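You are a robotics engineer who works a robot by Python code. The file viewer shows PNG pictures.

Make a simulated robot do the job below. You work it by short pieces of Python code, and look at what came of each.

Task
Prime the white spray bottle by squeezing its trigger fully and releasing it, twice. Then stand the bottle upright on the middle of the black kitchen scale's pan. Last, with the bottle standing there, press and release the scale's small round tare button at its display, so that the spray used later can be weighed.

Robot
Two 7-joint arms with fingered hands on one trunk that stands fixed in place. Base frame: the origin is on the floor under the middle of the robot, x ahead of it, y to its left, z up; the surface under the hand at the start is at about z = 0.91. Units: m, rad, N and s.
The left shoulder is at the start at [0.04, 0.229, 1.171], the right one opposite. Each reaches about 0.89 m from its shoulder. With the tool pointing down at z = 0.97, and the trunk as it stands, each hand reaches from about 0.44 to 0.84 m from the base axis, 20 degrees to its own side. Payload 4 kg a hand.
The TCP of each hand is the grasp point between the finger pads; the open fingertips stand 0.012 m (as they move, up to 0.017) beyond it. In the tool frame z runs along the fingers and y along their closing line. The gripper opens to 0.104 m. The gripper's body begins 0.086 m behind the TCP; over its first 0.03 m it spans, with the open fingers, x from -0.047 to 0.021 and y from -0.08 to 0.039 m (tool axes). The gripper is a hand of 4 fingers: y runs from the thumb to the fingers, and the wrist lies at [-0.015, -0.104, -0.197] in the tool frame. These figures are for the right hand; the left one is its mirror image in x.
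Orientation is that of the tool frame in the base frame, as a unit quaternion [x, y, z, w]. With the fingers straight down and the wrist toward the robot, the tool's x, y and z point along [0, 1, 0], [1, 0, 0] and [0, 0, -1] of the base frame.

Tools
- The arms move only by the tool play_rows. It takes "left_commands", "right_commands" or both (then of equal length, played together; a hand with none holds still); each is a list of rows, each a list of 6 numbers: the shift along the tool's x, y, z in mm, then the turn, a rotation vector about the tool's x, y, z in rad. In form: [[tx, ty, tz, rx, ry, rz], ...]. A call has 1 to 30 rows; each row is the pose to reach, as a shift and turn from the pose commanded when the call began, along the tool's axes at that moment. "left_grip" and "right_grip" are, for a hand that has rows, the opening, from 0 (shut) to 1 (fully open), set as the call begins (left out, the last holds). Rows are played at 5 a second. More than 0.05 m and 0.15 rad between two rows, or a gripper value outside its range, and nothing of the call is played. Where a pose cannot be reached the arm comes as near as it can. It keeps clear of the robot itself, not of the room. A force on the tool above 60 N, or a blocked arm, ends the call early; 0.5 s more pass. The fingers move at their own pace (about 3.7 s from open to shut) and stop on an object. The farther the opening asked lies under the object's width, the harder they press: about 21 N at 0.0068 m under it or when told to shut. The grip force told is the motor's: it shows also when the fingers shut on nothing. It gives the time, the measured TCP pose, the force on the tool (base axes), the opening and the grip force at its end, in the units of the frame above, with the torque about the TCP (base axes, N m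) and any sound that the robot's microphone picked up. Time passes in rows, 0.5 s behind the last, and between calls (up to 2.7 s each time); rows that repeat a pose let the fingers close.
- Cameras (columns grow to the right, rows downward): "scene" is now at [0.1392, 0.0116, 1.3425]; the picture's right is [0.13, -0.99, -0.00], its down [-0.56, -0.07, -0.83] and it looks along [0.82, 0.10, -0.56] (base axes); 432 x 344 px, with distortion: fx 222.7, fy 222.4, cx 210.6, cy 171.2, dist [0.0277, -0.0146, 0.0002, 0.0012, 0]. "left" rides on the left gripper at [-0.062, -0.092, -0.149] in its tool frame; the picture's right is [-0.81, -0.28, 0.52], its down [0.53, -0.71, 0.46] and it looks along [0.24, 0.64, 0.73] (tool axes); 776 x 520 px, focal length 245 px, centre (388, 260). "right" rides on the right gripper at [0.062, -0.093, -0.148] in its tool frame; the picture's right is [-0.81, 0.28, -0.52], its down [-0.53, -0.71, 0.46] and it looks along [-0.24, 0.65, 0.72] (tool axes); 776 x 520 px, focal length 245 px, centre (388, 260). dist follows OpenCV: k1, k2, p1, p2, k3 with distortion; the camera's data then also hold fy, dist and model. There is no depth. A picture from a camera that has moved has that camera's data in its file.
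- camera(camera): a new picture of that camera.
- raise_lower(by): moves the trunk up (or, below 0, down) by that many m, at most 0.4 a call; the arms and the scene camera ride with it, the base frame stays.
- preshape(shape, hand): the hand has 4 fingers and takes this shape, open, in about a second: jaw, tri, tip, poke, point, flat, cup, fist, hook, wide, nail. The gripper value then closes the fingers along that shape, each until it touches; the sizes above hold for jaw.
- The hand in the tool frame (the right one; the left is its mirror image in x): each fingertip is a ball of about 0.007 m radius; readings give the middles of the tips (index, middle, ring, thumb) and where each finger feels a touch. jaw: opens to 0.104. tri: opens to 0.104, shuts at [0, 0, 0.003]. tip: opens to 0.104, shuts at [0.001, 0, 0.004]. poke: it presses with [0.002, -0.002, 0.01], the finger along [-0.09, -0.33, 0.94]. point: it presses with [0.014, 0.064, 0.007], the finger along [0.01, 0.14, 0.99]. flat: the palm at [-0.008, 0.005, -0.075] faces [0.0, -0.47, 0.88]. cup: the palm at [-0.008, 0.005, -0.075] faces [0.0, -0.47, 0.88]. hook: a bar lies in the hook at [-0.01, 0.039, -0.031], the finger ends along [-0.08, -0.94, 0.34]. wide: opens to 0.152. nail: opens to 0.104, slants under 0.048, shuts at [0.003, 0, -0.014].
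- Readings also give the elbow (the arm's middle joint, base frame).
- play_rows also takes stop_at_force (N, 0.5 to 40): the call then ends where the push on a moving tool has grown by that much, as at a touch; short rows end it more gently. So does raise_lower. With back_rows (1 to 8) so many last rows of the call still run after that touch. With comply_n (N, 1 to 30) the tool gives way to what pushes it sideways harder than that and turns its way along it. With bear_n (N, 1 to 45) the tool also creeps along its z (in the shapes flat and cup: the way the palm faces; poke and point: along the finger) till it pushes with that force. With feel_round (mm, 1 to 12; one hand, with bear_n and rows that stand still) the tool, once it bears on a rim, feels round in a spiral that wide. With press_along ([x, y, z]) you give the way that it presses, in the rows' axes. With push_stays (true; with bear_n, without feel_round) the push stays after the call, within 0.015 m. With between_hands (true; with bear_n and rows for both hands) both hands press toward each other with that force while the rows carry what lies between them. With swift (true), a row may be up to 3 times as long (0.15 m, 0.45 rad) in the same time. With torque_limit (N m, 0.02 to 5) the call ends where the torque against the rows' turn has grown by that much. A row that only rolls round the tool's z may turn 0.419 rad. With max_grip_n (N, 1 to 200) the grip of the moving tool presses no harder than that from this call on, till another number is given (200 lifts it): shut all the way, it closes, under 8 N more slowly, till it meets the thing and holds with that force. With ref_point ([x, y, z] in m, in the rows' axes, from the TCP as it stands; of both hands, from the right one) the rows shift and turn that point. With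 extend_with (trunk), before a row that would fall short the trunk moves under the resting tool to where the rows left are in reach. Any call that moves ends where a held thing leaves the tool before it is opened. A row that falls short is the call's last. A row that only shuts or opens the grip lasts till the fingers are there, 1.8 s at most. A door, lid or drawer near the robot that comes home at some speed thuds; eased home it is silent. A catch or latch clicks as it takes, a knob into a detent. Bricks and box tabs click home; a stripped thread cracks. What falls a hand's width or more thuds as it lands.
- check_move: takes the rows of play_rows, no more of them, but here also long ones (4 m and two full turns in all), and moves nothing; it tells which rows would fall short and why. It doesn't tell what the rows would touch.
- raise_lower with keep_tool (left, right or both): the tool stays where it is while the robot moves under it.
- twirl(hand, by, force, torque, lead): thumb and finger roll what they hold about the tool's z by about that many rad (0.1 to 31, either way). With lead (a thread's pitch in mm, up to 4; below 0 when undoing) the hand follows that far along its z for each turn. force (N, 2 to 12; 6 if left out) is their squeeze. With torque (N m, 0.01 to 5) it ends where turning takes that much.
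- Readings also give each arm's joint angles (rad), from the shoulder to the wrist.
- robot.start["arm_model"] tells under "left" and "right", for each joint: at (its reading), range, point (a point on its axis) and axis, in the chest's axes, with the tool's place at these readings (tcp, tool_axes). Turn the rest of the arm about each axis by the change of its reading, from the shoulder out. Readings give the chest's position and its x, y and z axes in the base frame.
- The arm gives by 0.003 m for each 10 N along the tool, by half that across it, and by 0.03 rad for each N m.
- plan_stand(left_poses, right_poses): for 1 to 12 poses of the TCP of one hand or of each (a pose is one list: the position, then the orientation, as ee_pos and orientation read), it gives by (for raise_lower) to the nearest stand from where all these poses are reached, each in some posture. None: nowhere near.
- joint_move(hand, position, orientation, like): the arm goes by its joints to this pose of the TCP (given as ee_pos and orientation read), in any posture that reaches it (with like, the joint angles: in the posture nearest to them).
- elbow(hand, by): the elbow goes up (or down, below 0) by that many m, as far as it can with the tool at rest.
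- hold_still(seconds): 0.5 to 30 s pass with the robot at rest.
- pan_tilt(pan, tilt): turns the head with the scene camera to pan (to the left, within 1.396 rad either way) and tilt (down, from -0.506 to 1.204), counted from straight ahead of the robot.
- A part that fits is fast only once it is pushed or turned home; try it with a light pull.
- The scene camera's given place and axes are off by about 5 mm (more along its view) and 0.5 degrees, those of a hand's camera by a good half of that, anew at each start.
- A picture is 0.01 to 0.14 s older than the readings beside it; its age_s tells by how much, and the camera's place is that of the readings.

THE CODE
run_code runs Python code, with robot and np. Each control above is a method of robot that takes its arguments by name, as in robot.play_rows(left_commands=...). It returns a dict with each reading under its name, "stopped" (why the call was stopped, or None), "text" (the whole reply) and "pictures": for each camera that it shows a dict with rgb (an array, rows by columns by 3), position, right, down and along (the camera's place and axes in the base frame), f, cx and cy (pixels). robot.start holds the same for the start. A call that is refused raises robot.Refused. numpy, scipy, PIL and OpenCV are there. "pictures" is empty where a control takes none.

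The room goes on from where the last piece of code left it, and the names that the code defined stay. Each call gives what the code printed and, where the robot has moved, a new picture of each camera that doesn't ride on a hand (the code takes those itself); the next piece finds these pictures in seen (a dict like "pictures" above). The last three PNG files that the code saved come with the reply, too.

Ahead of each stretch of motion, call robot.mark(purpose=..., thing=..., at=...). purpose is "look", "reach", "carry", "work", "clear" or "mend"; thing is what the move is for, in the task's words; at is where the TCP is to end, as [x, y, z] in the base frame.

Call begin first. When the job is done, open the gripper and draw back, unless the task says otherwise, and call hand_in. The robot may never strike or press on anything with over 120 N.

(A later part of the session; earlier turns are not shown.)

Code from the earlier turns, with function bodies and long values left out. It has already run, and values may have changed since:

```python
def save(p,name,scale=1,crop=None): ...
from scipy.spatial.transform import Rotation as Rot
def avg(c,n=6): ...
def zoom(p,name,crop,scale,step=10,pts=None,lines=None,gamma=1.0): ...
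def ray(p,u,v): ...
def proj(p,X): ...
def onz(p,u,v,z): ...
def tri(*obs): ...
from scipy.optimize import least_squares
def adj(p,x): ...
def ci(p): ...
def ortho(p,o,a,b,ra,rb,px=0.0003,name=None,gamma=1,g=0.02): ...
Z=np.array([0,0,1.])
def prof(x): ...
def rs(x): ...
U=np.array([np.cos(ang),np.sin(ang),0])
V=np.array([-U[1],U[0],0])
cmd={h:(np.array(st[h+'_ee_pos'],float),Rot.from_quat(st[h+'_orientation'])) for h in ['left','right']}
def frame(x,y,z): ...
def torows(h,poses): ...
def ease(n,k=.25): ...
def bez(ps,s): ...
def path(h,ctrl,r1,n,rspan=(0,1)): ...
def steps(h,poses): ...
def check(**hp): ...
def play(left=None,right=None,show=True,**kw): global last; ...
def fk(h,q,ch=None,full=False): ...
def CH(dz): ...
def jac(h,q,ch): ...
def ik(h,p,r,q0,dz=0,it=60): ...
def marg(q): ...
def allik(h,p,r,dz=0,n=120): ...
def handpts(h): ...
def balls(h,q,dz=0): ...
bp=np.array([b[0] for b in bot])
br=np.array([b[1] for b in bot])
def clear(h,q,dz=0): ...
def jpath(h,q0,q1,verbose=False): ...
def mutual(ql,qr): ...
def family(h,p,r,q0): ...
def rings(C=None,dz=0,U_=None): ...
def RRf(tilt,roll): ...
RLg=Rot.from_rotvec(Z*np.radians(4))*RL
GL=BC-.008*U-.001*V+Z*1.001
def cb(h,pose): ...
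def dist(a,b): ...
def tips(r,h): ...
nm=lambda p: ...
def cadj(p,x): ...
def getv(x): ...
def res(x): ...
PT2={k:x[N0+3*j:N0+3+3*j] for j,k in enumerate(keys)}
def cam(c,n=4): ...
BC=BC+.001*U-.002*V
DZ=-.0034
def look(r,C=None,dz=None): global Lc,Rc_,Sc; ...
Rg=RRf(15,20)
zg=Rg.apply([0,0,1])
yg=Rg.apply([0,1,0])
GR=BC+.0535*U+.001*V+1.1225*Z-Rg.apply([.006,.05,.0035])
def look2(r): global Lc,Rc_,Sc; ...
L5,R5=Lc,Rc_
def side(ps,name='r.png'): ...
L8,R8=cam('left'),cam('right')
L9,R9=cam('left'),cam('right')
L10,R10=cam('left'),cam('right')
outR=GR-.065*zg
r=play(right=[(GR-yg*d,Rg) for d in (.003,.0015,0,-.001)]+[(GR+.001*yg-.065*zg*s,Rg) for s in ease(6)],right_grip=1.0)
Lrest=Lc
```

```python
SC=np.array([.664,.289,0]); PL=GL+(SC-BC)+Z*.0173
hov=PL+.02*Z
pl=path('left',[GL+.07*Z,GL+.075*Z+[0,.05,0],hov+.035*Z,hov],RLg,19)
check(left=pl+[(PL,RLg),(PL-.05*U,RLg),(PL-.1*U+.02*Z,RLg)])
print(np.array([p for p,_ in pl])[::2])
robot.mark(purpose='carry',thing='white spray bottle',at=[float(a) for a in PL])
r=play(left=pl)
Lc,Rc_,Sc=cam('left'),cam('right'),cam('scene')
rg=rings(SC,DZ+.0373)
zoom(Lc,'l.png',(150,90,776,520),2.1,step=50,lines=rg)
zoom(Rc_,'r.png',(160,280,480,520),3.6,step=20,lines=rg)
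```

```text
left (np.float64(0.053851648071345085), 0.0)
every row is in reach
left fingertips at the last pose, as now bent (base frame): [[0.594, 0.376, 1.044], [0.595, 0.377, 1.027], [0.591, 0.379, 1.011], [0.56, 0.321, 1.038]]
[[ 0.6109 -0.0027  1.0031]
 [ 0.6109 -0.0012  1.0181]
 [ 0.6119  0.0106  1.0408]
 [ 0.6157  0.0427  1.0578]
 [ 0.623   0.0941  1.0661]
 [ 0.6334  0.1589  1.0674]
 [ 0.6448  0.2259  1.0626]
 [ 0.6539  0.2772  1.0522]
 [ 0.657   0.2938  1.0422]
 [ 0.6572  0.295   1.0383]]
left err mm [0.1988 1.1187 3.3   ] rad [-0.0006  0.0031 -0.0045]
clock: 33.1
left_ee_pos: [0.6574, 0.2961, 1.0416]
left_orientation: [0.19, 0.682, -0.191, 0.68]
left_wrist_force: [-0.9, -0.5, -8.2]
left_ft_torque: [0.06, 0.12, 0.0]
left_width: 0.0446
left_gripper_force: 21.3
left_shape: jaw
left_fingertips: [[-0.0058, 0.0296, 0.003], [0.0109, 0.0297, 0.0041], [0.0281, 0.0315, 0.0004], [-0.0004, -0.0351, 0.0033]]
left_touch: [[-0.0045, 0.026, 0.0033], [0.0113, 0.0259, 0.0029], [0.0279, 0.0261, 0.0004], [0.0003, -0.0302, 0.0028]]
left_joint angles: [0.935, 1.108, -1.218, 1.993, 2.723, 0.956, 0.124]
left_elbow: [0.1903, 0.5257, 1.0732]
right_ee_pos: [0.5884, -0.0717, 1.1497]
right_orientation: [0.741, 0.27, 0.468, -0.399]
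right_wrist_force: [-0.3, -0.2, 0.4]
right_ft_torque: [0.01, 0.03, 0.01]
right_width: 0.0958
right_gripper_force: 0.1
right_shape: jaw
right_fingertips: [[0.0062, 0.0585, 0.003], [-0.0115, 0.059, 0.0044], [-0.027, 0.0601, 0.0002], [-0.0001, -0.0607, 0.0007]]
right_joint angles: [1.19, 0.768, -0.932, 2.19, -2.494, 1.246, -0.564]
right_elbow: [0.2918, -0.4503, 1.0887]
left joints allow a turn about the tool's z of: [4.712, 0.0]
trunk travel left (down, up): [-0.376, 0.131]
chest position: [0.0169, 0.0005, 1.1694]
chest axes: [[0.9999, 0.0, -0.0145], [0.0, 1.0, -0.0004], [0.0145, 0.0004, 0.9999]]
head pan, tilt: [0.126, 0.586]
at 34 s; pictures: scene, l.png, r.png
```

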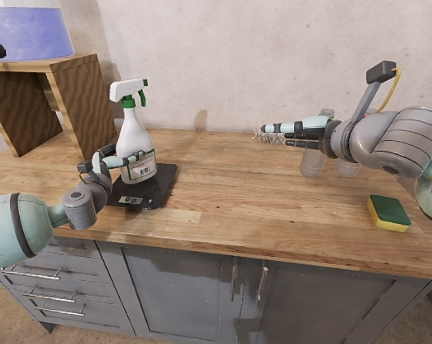

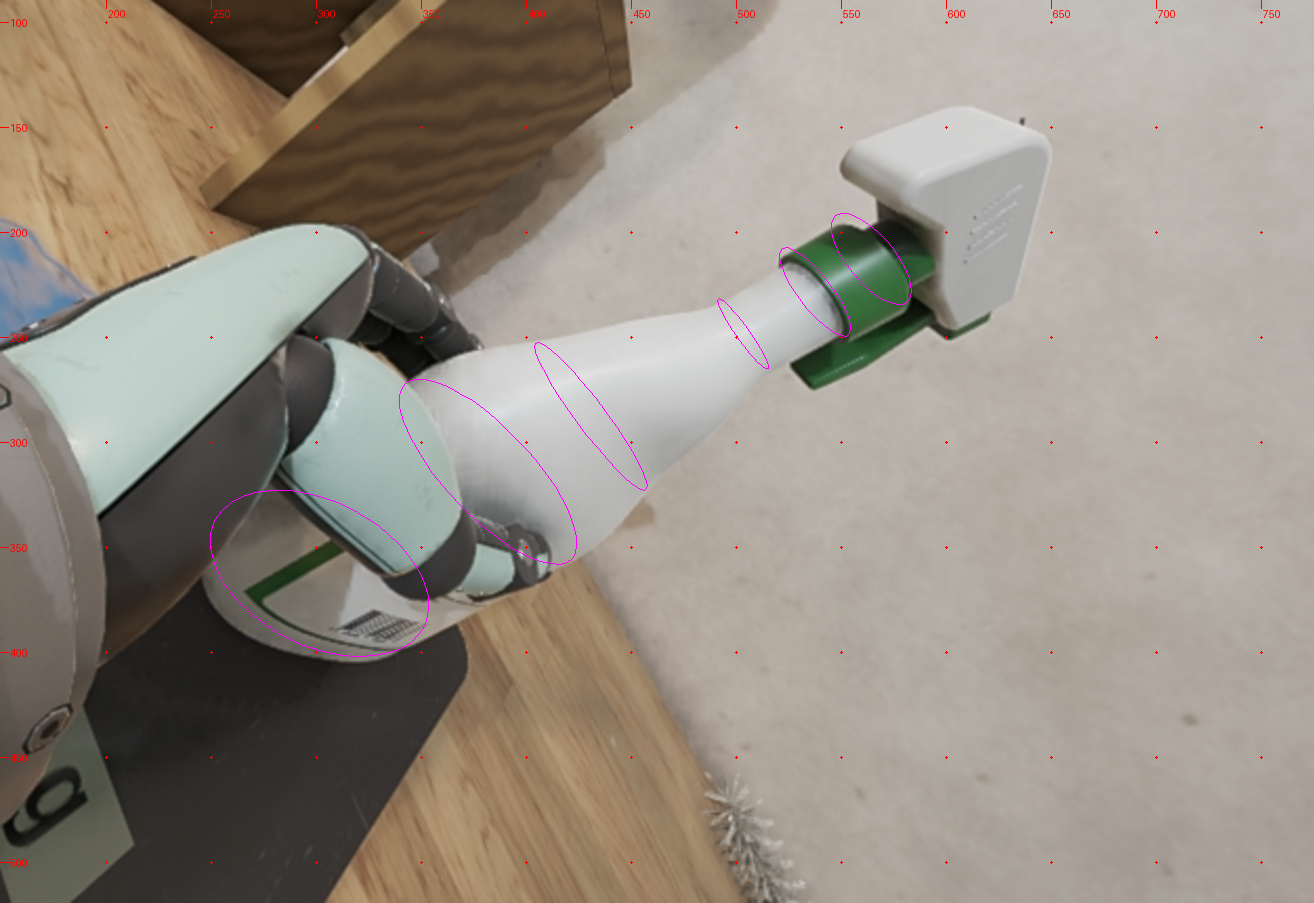

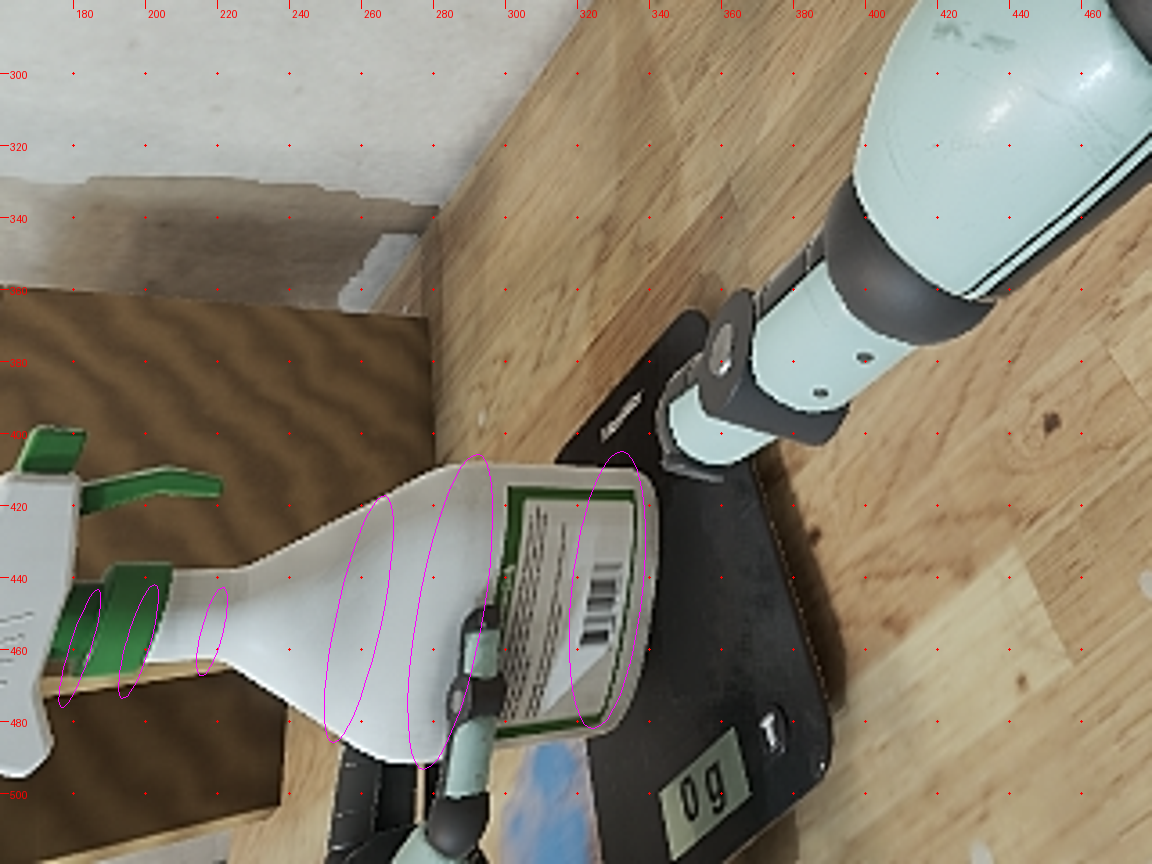

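```python
obs0=[('seam0',645,134.5),('trigR',542.5,271),('trigL',530.5,259),('noz',631,235),('lab1',270,371.5)]
obs1=[('seam0',636.5,146),('trigR',536.5,274.3),('trigL',525.5,263),('noz',620.5,241.3),('lab1',265.7,371)]
def fitpose(obs,p,c0):
    piv=BC+Z*1.0
    f=lambda x:np.r_[np.concatenate([proj(p,c0+x[:3]+Rot.from_rotvec(x[3:]).apply(PT2[k]-piv))-[u,v] for k,u,v in obs]),x[:3]/.003]
    s=least_squares(f,np.zeros(6),x_scale=.01);print(s.cost,s.x[:3],np.degrees([s.x[3:]@U,s.x[3:]@V,s.x[5]]));return s.x
a0=fitpose(obs0,Lrest,BC+Z);a1=fitpose(obs1,Lc,SC+Z*1.0373)
ortho(Rc_,SC,U,Z,(-.09,.09),(.9,1.23),px=.00035,name='r.png')
```

```text
0.3977502549815324 [-0.0009 -0.0009 -0.0001] [-0.4709  0.5302  0.1913]
1.2121033709983373 [-0.0026  0.0003 -0.0008] [-1.092   3.1514  0.5561]
at 34 s; pictures: r.png
```

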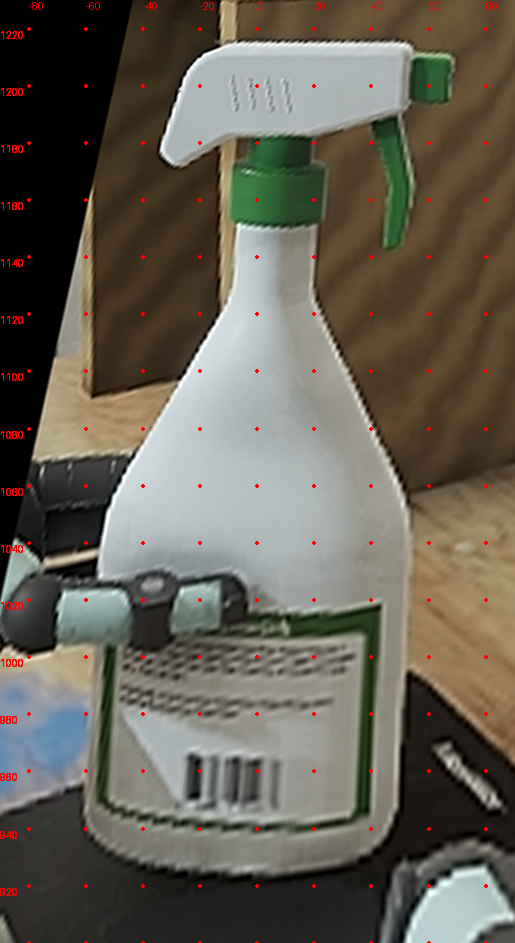

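```python
RLp=Rot.from_rotvec(np.radians(-2.5*V+.5*U))*RLg
PLs=PL+.0015*U
pl=path('left',[PLs+.004*Z],RLp,5)+[(PLs+d*Z,RLp) for d in (.003,.002,.001,0,-.001,-.002)]
r=play(left=pl,stop_at_force=6.5)
Lc,Rc_,Sc=cam('left'),cam('right'),cam('scene')
ortho(Rc_,SC,U,Z,(-.09,.09),(.88,1.21),px=.00035,name='t.png')
zoom(Rc_,'r.png',(160,320,420,520),4,step=20,lines=rings(SC,DZ+.0173))
```

```text
left err mm [ 0.7701 -0.821   3.7   ] rad [ 0.0005  0.0045 -0.0018]
clock: 38.8
left_ee_pos: [0.6592, 0.2933, 1.02]
left_orientation: [0.187, 0.667, -0.192, 0.695]
left_wrist_force: [-0.7, 0.1, -4.4]
left_ft_torque: [0.13, -0.02, 0.01]
left_width: 0.0446
left_gripper_force: 21.7
left_shape: jaw
left_fingertips: [[-0.0059, 0.0296, 0.004], [0.0116, 0.0297, 0.0037], [0.0268, 0.0308, -0.0004], [-0.0004, -0.0351, 0.0033]]
left_touch: [[-0.0057, 0.0264, 0.0037], [0.0116, 0.0259, 0.0039], [0.0273, 0.0262, 0.0], [0.0, -0.03, 0.0031]]
left_joint angles: [0.873, 1.07, -1.211, 1.943, 2.594, 0.958, 0.216]
left_elbow: [0.1926, 0.5182, 1.055]
right_ee_pos: [0.5881, -0.0721, 1.1496]
right_orientation: [0.741, 0.27, 0.468, -0.399]
right_wrist_force: [-0.4, 0.6, 0.3]
right_ft_torque: [0.0, 0.0, -0.01]
right_width: 0.0958
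right_gripper_force: 0.1
right_shape: jaw
right_fingertips: [[0.0062, 0.0585, 0.003], [-0.0115, 0.059, 0.0044], [-0.027, 0.0601, 0.0002], [-0.0001, -0.0607, 0.0007]]
right_joint angles: [1.19, 0.768, -0.932, 2.19, -2.496, 1.244, -0.564]
right_elbow: [0.2895, -0.4482, 1.087]
left joints allow a turn about the tool's z of: [4.538, -0.175]
trunk travel left (down, up): [-0.375, 0.132]
chest position: [0.0164, 0.0003, 1.1694]
chest axes: [[0.9999, 0.0, -0.014], [0.0, 1.0, -0.0002], [0.014, 0.0002, 0.9999]]
head pan, tilt: [0.126, 0.586]
stopped in row 11 (left hand): the force on the tool changed by as much as was asked; the commanded pose now lies on the row's line, as far along as the tool got
at 39 s; pictures: scene, t.png, r.png
```

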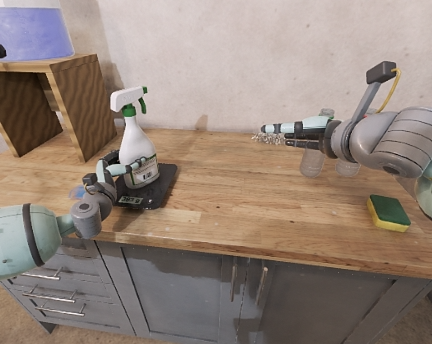

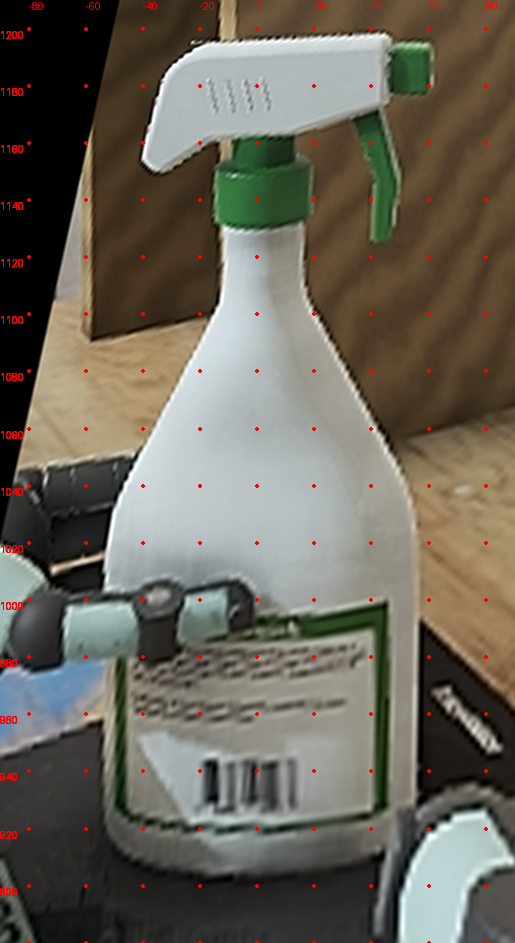

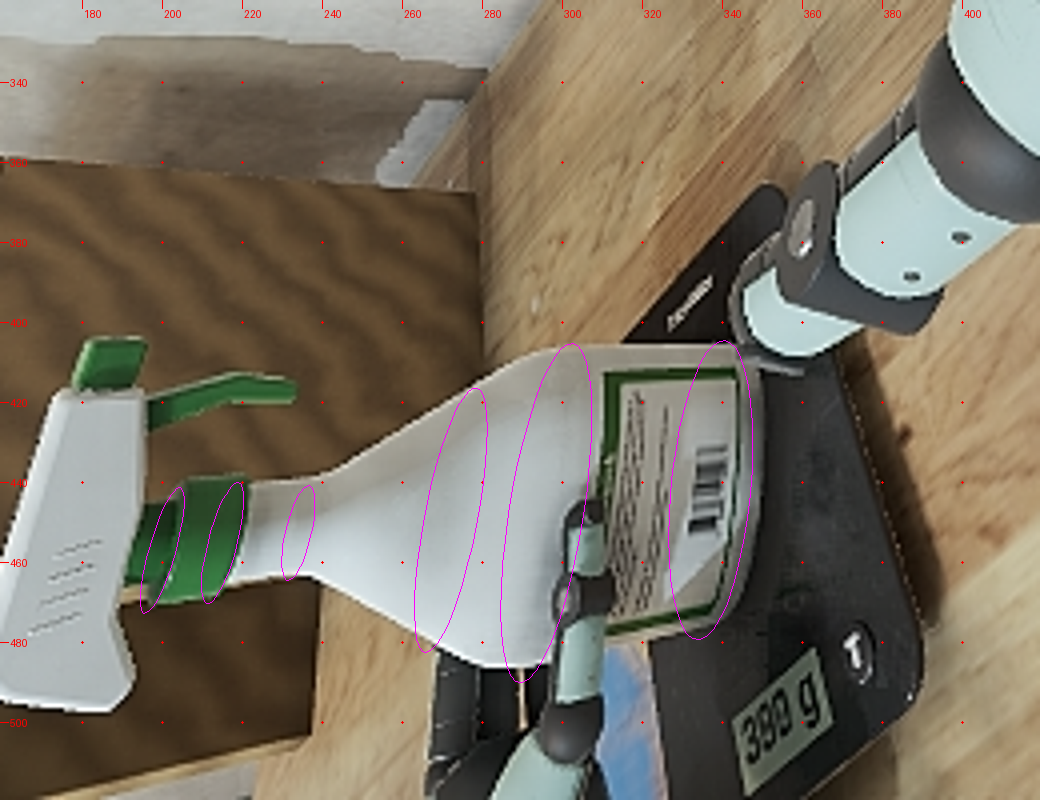

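```python
p0=cmd['left'][0]; Rl=cmd['left'][1]
outL=np.array([.54,.40,1.05])
pl=[(p0-.001*Z,Rl)]*6+[(bez([p0-.001*Z,p0-.1*U,outL],s),Rl) for s in ease(10)]
t=robot.check_move(left_commands=torows('left',pl))['text'];print(t)
if 'every row' in t:
    robot.mark(purpose='clear',thing='white spray bottle',at=[float(a) for a in outL])
    r=play(left=pl,left_grip=1.0)
    Lc,Rc_,Sc=cam('left'),cam('right'),cam('scene')
    rg=rings(SC,DZ+.0173)
    zoom(Lc,'l.png',(150,90,776,520),2.1,step=50,lines=rg,pts=[PT2['T']])
    zoom(Rc_,'r.png',(160,320,420,520),4,step=20,lines=rg,pts=[PT2['T']])
```

```text
every row is in reach
left fingertips at the last pose, as now bent (base frame): [[0.557, 0.424, 1.055], [0.558, 0.424, 1.037], [0.556, 0.427, 1.022], [0.523, 0.369, 1.049]]
left err mm [-2.2 -1.4 -0.2] rad [-0.0021 -0.0023  0.0013]
clock: 47.0
left_ee_pos: [0.5378, 0.3986, 1.0498]
left_orientation: [0.186, 0.666, -0.192, 0.696]
left_wrist_force: [0.0, -0.2, -1.2]
left_ft_torque: [-0.01, -0.02, 0.04]
left_width: 0.0959
left_gripper_force: 0.0
left_shape: jaw
left_fingertips: [[-0.0058, 0.0576, 0.0035], [0.011, 0.0588, 0.0045], [0.0281, 0.0605, 0.0002], [0.0002, -0.0598, 0.0014]]
left_joint angles: [0.695, 1.587, -1.183, 2.224, 2.433, 0.901, 0.579]
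left_elbow: [0.0643, 0.573, 1.1588]
right_ee_pos: [0.5873, -0.0722, 1.1503]
right_orientation: [0.741, 0.27, 0.468, -0.399]
right_wrist_force: [-1.1, -0.4, -0.2]
right_ft_torque: [0.0, -0.01, 0.01]
right_width: 0.0958
right_gripper_force: 0.0
right_shape: jaw
right_fingertips: [[0.0062, 0.0585, 0.003], [-0.0115, 0.059, 0.0044], [-0.027, 0.0601, 0.0002], [-0.0001, -0.0607, 0.0007]]
right_joint angles: [1.189, 0.768, -0.932, 2.19, -2.496, 1.244, -0.564]
right_elbow: [0.2895, -0.4482, 1.087]
left joints allow a turn about the tool's z of: [5.411, -0.349]
trunk travel left (down, up): [-0.375, 0.132]
chest position: [0.0161, 0.0008, 1.1694]
chest axes: [[0.9999, 0.0, -0.0135], [0.0, 1.0, -0.0001], [0.0135, 0.0001, 0.9999]]
head pan, tilt: [0.126, 0.586]
at 48 s; pictures: scene, l.png, r.png
```

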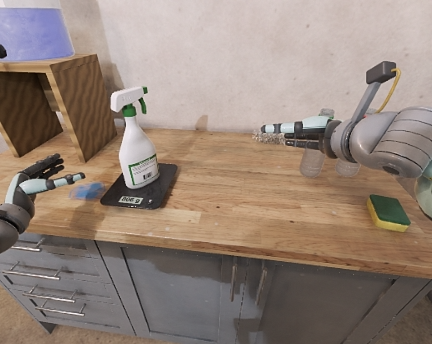

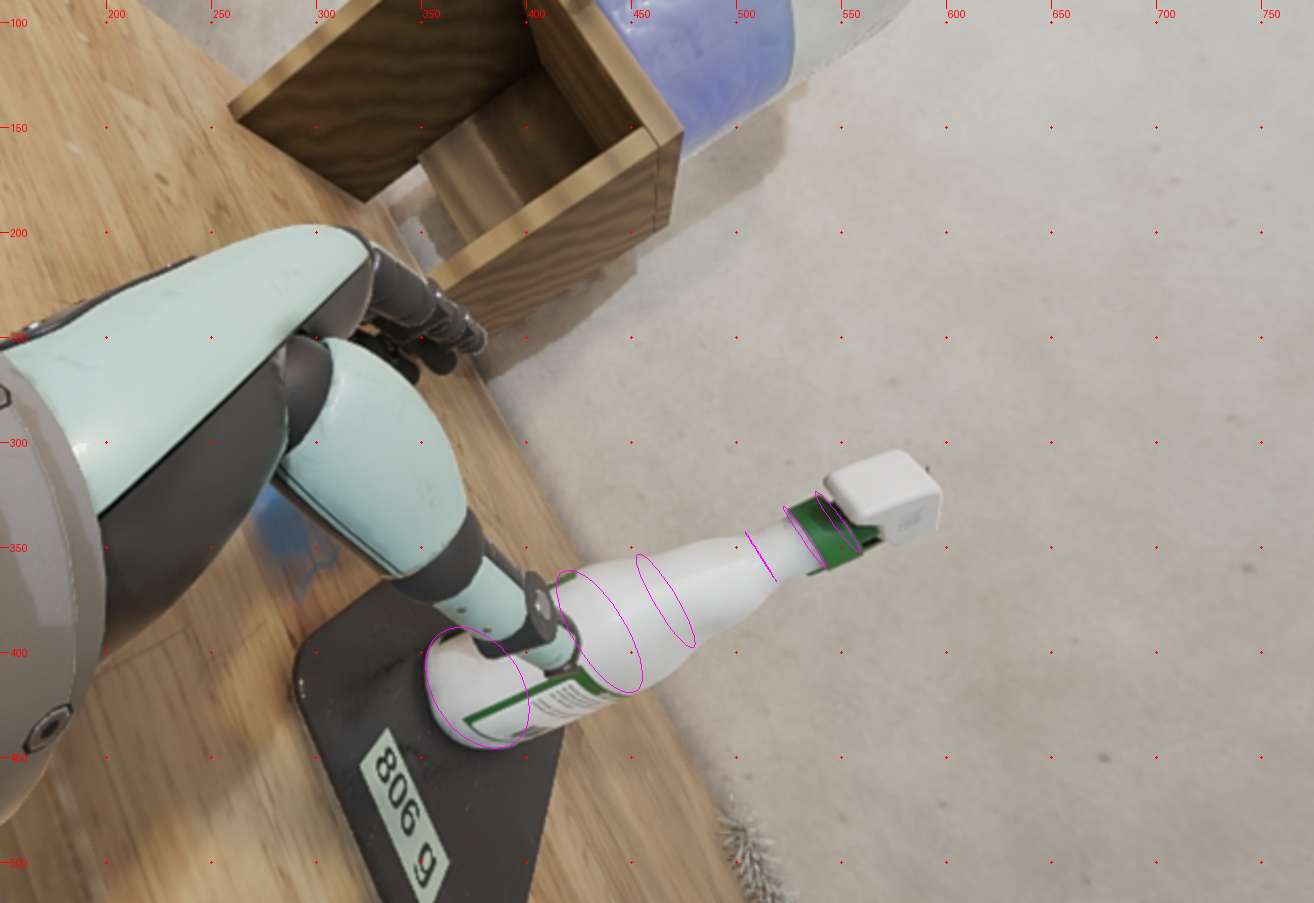

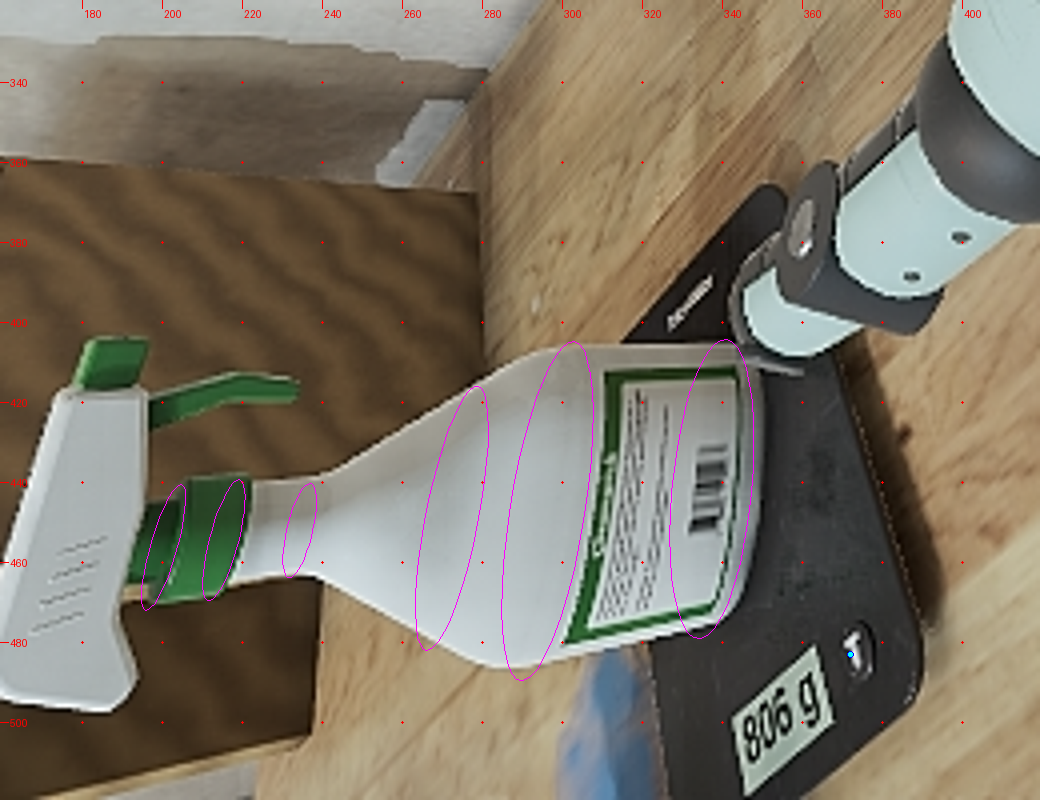

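```python
cmd['right']=(np.array([.5878,-.0719,1.1500]),cmd['right'][1])
D0=frame([0,1,0],[1,0,0],[0,0,-1])
Rp=Rot.from_rotvec(Z*np.radians(30))*Rot.from_rotvec([0,-np.radians(18),0])*D0
print('finger',Rp.apply([-.09,-.33,.94]))
BT=np.array([.5734,.2333,.930])
ballc=np.array([.002,-.002,.01])-.007*np.array([-.09,-.33,.94])
TP=BT+.007*Z-Rp.apply(ballc)
hovT=TP+.016*Z
pr=path('right',[[.55,.08,1.11],hovT+[-.015,-.015,.08],hovT],Rp,17)
t=robot.check_move(right_commands=torows('right',pr+[(TP-.004*Z,Rp)]))['text'];print(t,steps('right',pr))
bp2=bp+(SC-BC)+Z*.014
print(min(dist(cb('right',b),(bp2,br)) for b in pr),min(dist(cb('right',b),cb('left',cmd['left'])) for b in pr))
if 'every row' in t:
    robot.mark(purpose='reach',thing="scale's tare button",at=[float(a) for a in TP])
    r=robot.preshape(shape='poke',hand='right');print(r['right_fingertips'],r['right_ee_pos'],r['right_width'])
    r=play(right=pr)
    Lc,Rc_,Sc=cam('left'),cam('right'),cam('scene')
    pts=[BT,tips(r,'right')[0]]
    zoom(Lc,'l.png',(250,290,650,520),3,step=50,pts=pts)
    zoom(Rc_,'r.png',(200,160,520,440),3.6,step=20,pts=pts,gamma=.75)
    zoom(Sc,'s.png',(100,150,220,230),9,step=10,pts=pts,gamma=.75)
```

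```text
finger [ 0.0248 -0.0896 -0.996 ]
every row is in reach
right fingertips at the last pose, as now bent (base frame): [[0.619, 0.265, 0.952], [0.628, 0.25, 0.951], [0.636, 0.236, 0.955], [0.524, 0.202, 0.916]] (np.float64(0.03568275610011421), 0.1401052018475324)
0.007440477373307441 0.1015519792392794
[[0.0022, 0.004, 0.004], [-0.0086, -0.0026, -0.0449], [-0.0251, -0.0072, -0.0509], [0.0109, 0.0002, -0.0387]] [0.587, -0.0722, 1.1505] 0.0001
right err mm [-1.0444  2.5535  0.3432] rad [-0.0016  0.0001  0.0082]
clock: 55.2
left_ee_pos: [0.5386, 0.3988, 1.0512]
left_orientation: [0.186, 0.666, -0.192, 0.696]
left_wrist_force: [0.0, -0.3, -0.3]
left_ft_torque: [-0.01, 0.01, -0.01]
left_width: 0.0959
left_gripper_force: 0.0
left_shape: jaw
left_fingertips: [[-0.0058, 0.0576, 0.0035], [0.011, 0.0588, 0.0045], [0.0281, 0.0605, 0.0002], [0.0002, -0.0598, 0.0014]]
left_joint angles: [0.695, 1.588, -1.183, 2.225, 2.435, 0.901, 0.579]
left_elbow: [0.0634, 0.5727, 1.1621]
right_ee_pos: [0.5725, 0.2329, 0.9565]
right_orientation: [0.49, 0.857, 0.135, 0.078]
right_wrist_force: [-0.3, 0.1, -0.6]
right_ft_torque: [-0.01, 0.01, 0.03]
right_width: 0.0001
right_gripper_force: 0.0
right_shape: poke
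right_fingertips: [[0.0024, 0.0006, 0.0028], [-0.0084, -0.0036, -0.0471], [-0.0249, -0.0071, -0.055], [0.0058, -0.0031, -0.0407]]
right_joint angles: [1.506, -0.072, -1.648, 1.445, -2.548, 1.058, -1.861]
right_elbow: [0.3818, -0.1757, 1.1468]
right joints allow a turn about the tool's z of: [1.047, -0.698]
trunk travel left (down, up): [-0.375, 0.132]
chest position: [0.016, 0.0009, 1.1694]
chest axes: [[0.9999, 0.0, -0.0135], [0.0, 1.0, -0.0001], [0.0135, 0.0001, 0.9999]]
head pan, tilt: [0.126, 0.586]
at 56 s; pictures: scene, l.png, r.png, s.png
```

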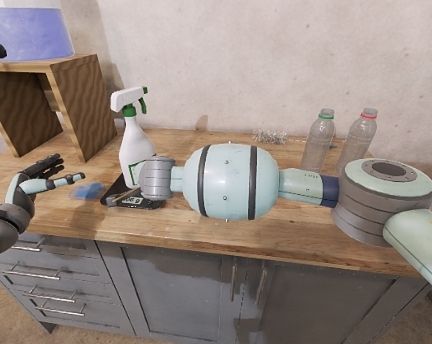

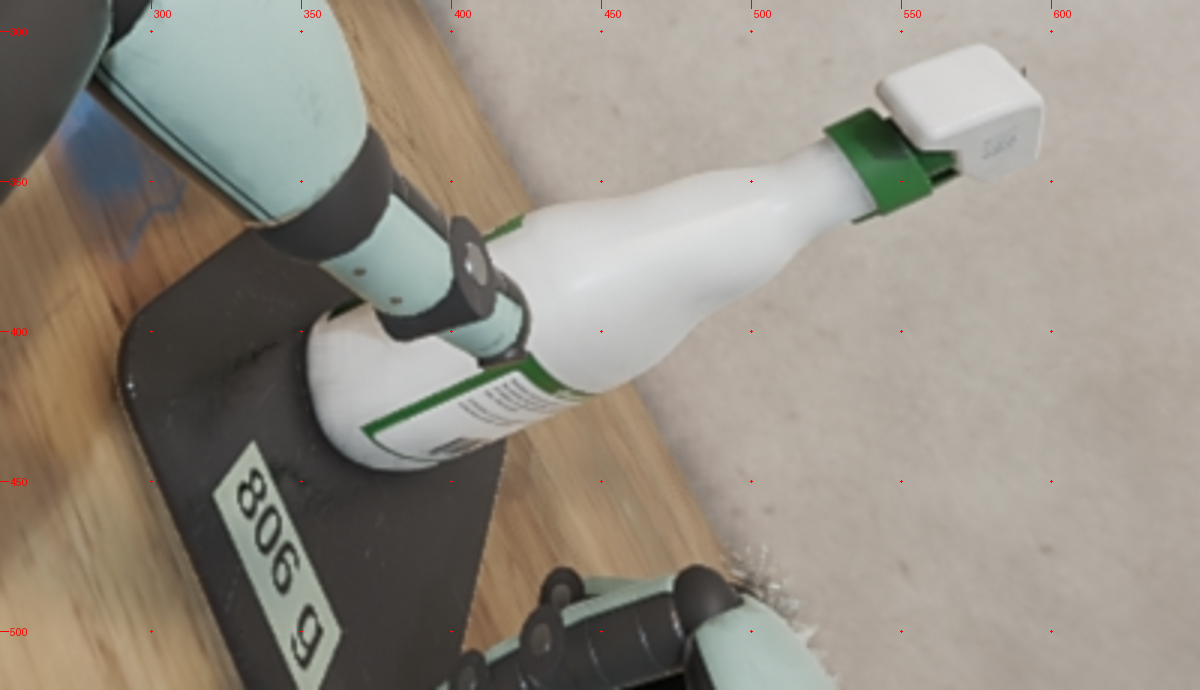

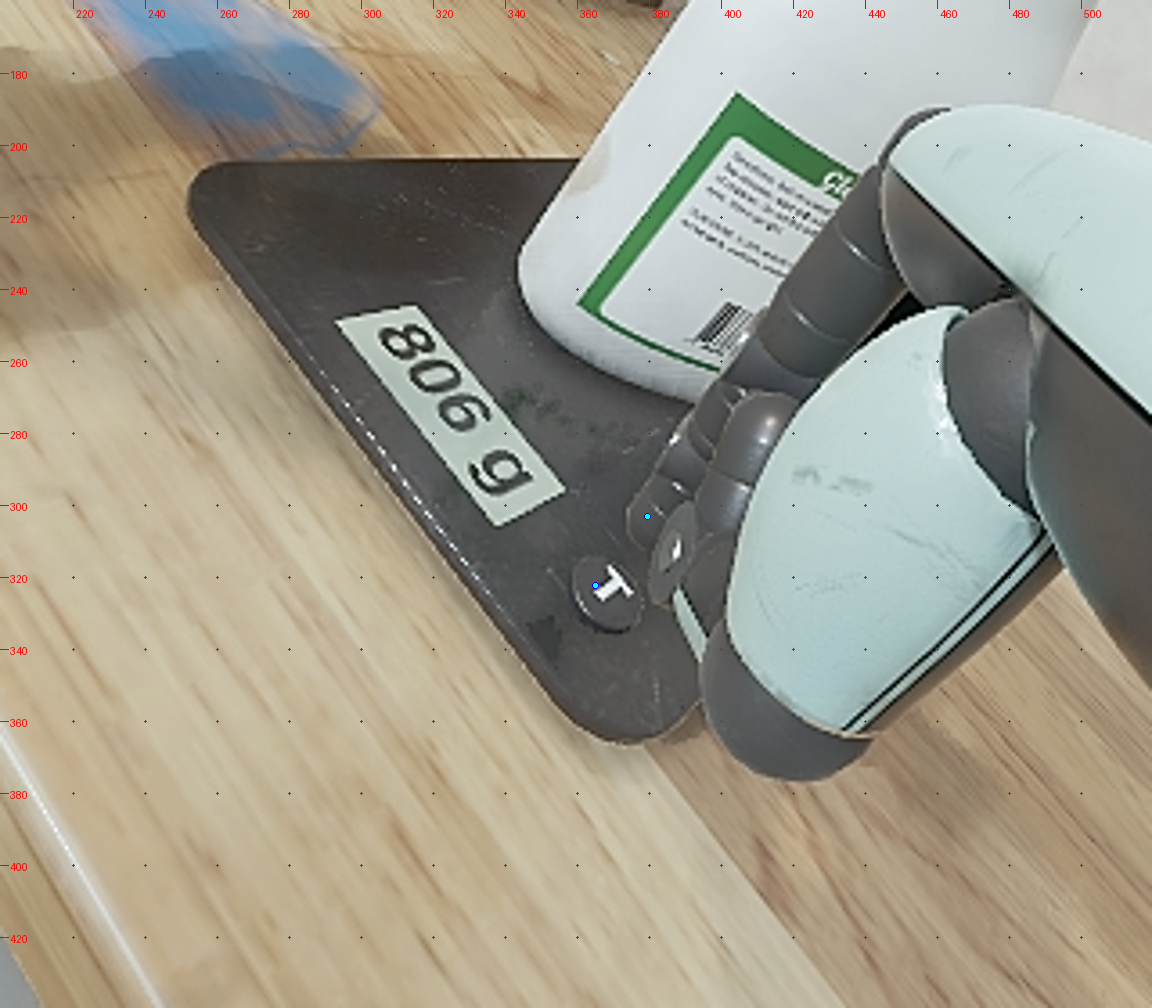

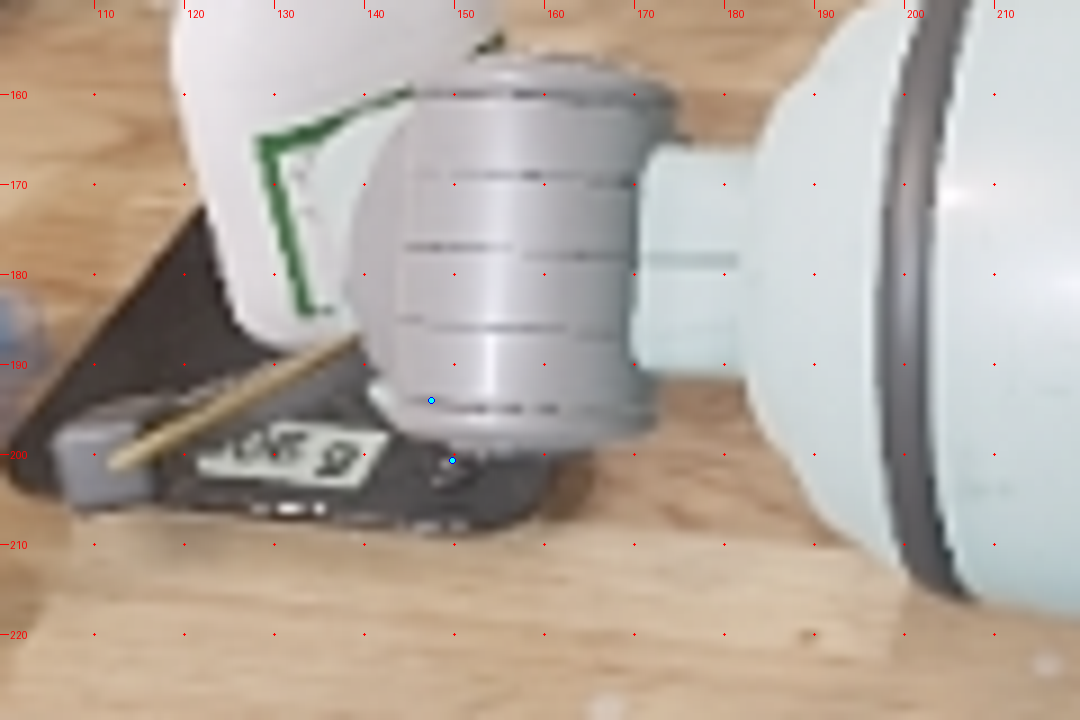

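```python
b=onz(Rc_,368.7,323.6,.930); tip=tips(r,'right')[0]; tipv=onz(Rc_,381,304,tip[2]); print(b,tip,tipv)
print([onz(Rc_,*q,.927) for q in [(315.3,244.5),(356.7,296),(338,306),(292.3,248.6)]])
sh=(b-(tip+tipv)/2)*[1,1,0];print(sh)
assert np.linalg.norm(sh)<.007
p0=cmd['right'][0];gap=tip[2]-.007-.930
poses=[(p0+sh*.6-Z*.004,Rp),(p0+sh-Z*.009,Rp),(p0+sh-Z*(gap-.004),Rp)]+[(p0+sh-Z*(gap+d),Rp) for d in np.arange(-.002,.0075,.0015)]
robot.mark(purpose='work',thing="scale's tare button",at=[float(a) for a in TP-.002*Z])
up=lambda d:[float(a) for a in np.r_[Rp.inv().apply(Z*d),0,0,0]]
r=robot.play_rows(right_commands=torows('right',poses)+[up(0),up(8),up(20)],stop_at_force=6,back_rows=3)
print(r['text']);cmd['right']=(np.array(r['right_ee_pos']),Rp)
Rc_=cam('right');zoom(Rc_,'r.png',(200,160,520,440),3.6,step=20,gamma=.75)
```

```text
[0.5757 0.2306 0.93  ] [0.5725 0.2357 0.954 ] [0.573  0.2343 0.954 ]
[array([0.5893, 0.3179, 0.927 ]), array([0.5887, 0.2561, 0.927 ]), array([0.5645, 0.256 , 0.927 ]), array([0.5639, 0.3182, 0.927 ])]
[ 0.0029 -0.0044 -0.    ]
clock: 59.7
left_ee_pos: [0.5387, 0.3984, 1.0513]
left_orientation: [0.186, 0.666, -0.192, 0.696]
left_wrist_force: [-0.4, 0.5, 0.2]
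left_ft_torque: [-0.02, -0.02, 0.0]
left_width: 0.0959
left_gripper_force: 0.0
left_shape: jaw
left_fingertips: [[-0.0058, 0.0576, 0.0035], [0.011, 0.0588, 0.0045], [0.0281, 0.0605, 0.0002], [0.0002, -0.0598, 0.0014]]
left_joint angles: [0.695, 1.588, -1.182, 2.225, 2.436, 0.901, 0.578]
left_elbow: [0.0634, 0.5727, 1.1621]
right_ee_pos: [0.5718, 0.2309, 0.9795]
right_orientation: [0.491, 0.857, 0.137, 0.079]
right_wrist_force: [0.0, -0.3, 0.4]
right_ft_torque: [-0.02, 0.02, 0.03]
right_width: 0.0001
right_gripper_force: 0.1
right_shape: poke
right_fingertips: [[0.0028, -0.0002, 0.0028], [-0.0084, -0.0036, -0.0471], [-0.0249, -0.0071, -0.055], [0.0058, -0.0031, -0.0407]]
right_joint angles: [1.548, -0.066, -1.628, 1.459, -2.505, 1.073, -1.873]
right_elbow: [0.3804, -0.1753, 1.1599]
right joints allow a turn about the tool's z of: [1.047, -0.698]
a touch in row 10; it went on from row 11
trunk travel left (down, up): [-0.375, 0.132]
chest position: [0.016, 0.0008, 1.1694]
chest axes: [[0.9999, 0.0, -0.0134], [0.0, 1.0, -0.0001], [0.0134, 0.0001, 0.9999]]
head pan, tilt: [0.126, 0.586]
heard: click
at 60 s; pictures: scene, r.png
```

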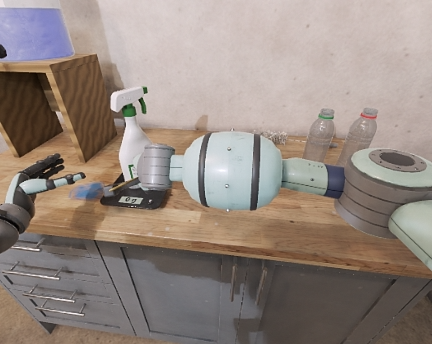

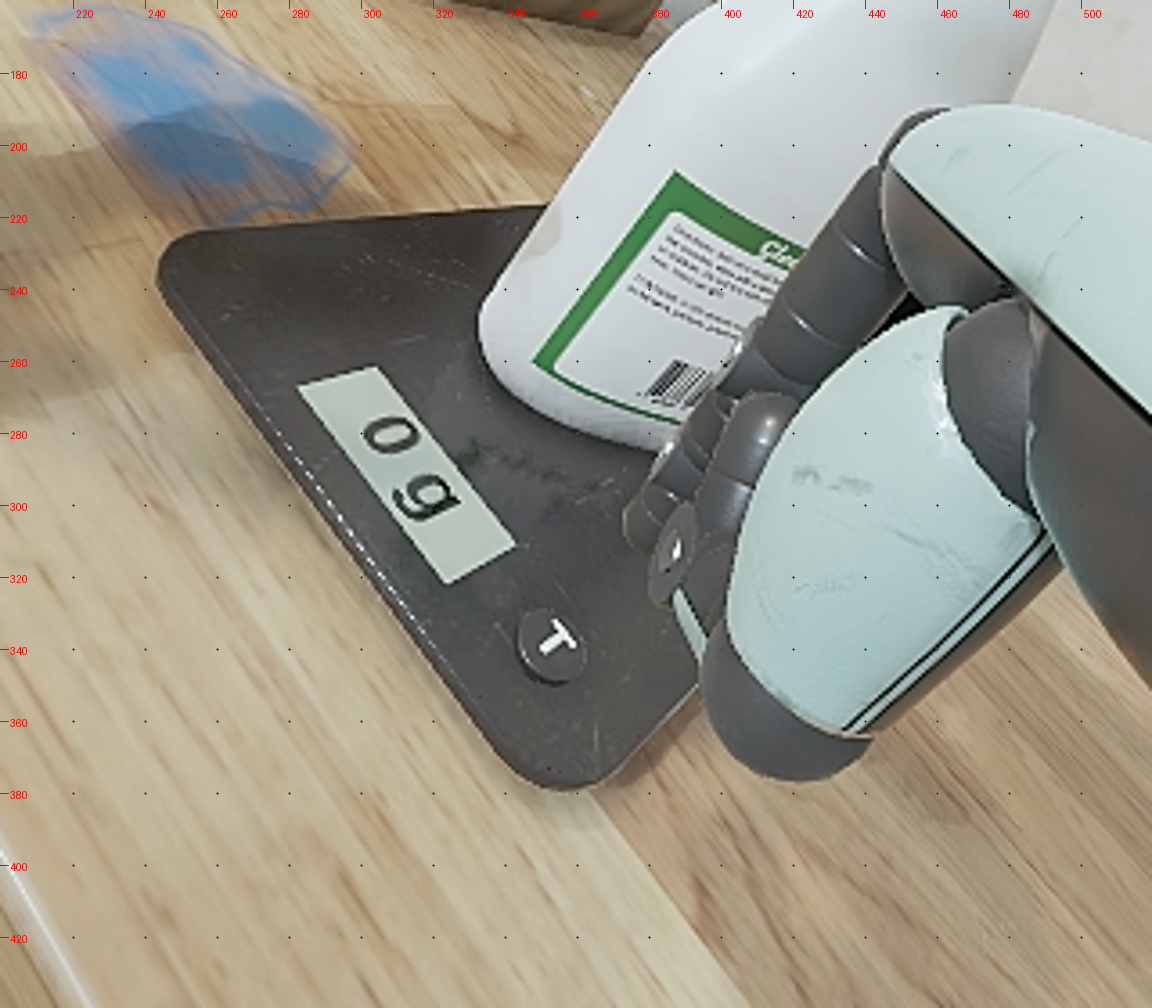

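```python
outR=np.array([.53,.06,1.07])
pr=path('right',[cmd['right'][0]+[-.03,-.03,.04],outR],Rot.from_rotvec(Z*np.radians(-15))*Rp,9)
t=robot.check_move(right_commands=torows('right',pr))['text'];print(t)
if 'every row' in t:
    robot.mark(purpose='clear',thing="scale's tare button",at=[float(a) for a in outR])
    r=play(right=pr,show=False);print(r['stopped'],r['text'][-80:])
    r=robot.preshape(shape='jaw',hand='right');print(r['right_width'],r['left_width'],r['text'][-80:])
    Lc,Rc_,Sc=cam('left'),cam('right'),cam('scene')
    save(Sc,'s.png',3);zoom(Rc_,'r.png',(0,0,776,520),1.6,step=100,lines=rings(SC,DZ+.0173))
```

```text
every row is in reach
right fingertips at the last pose, as now bent (base frame): [[0.532, 0.063, 1.069], [0.516, 0.046, 1.115], [0.515, 0.03, 1.122], [0.515, 0.062, 1.109]]
right err mm [ 1.9 -1.5  1.3] rad [ 0.0029 -0.0021  0.0029]
None -0.0135], [0.0, 1.0, 0.0], [0.0135, 0.0, 0.9999]]
head pan, tilt: [0.126, 0.586]
0.0939 0.0959 -0.0135], [0.0, 1.0, 0.0], [0.0135, 0.0, 0.9999]]
head pan, tilt: [0.126, 0.586]
at 66 s; pictures: scene, s.png, r.png
```

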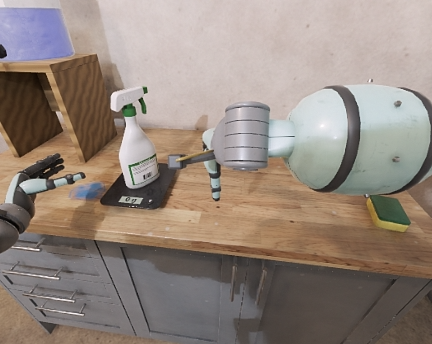

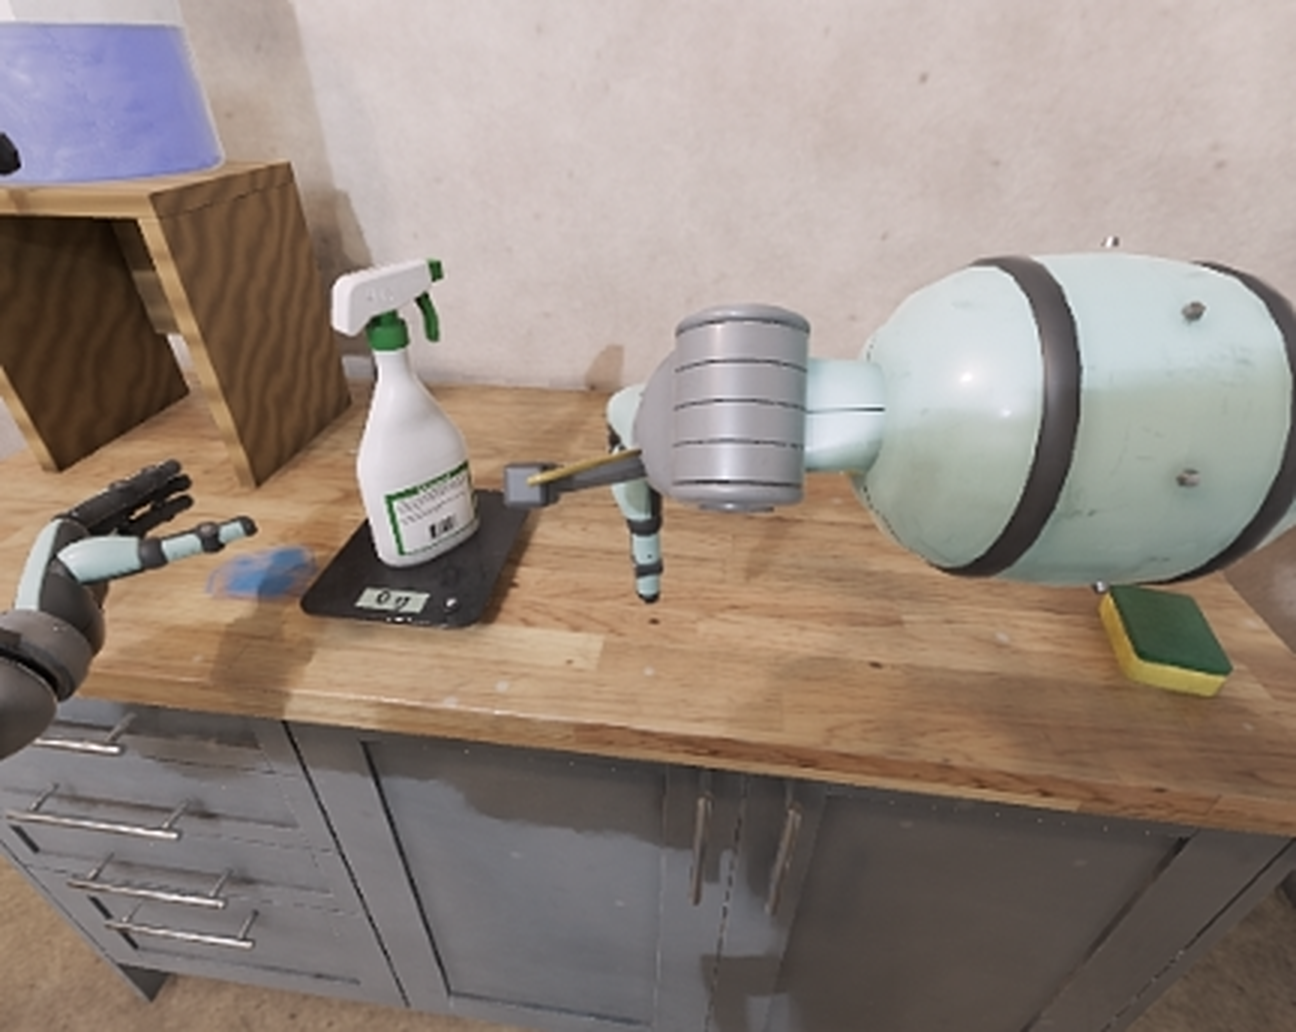

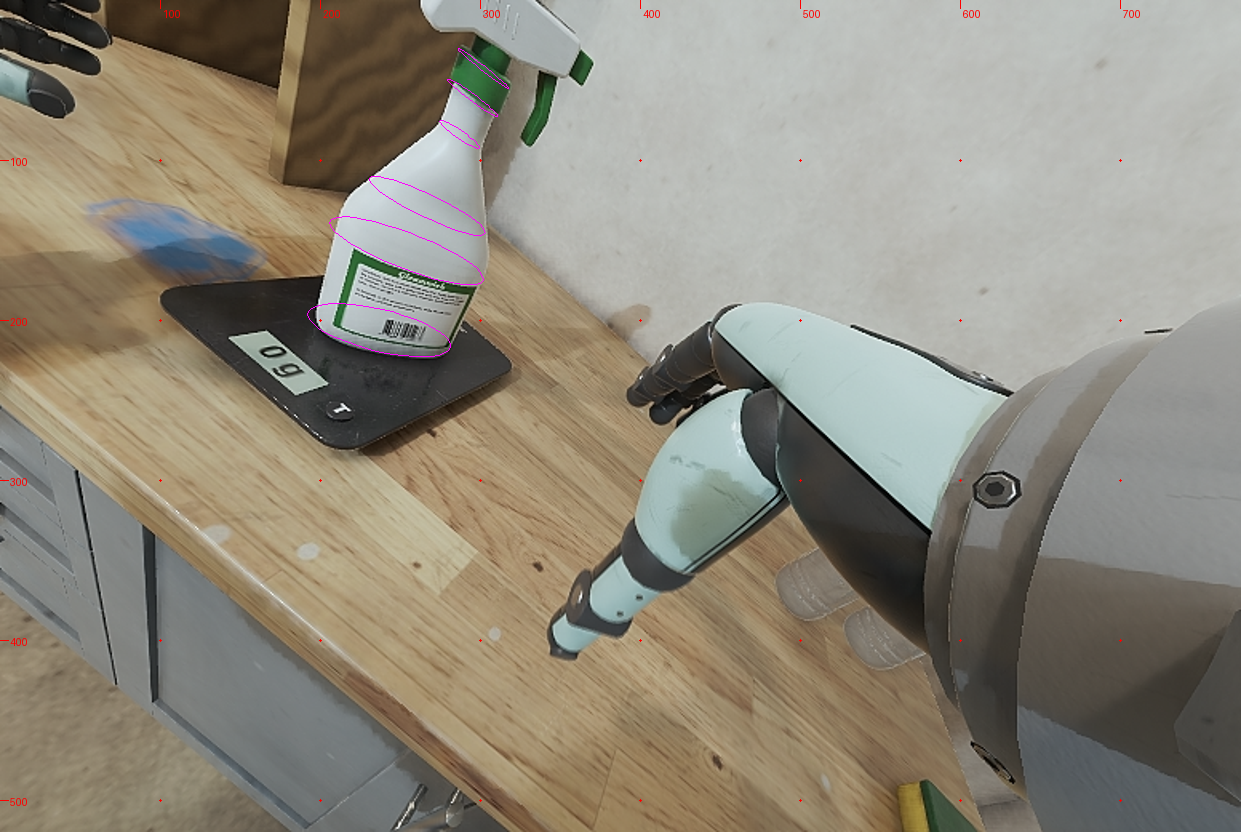

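Request:
hand_in()

```text
Handed in.
```

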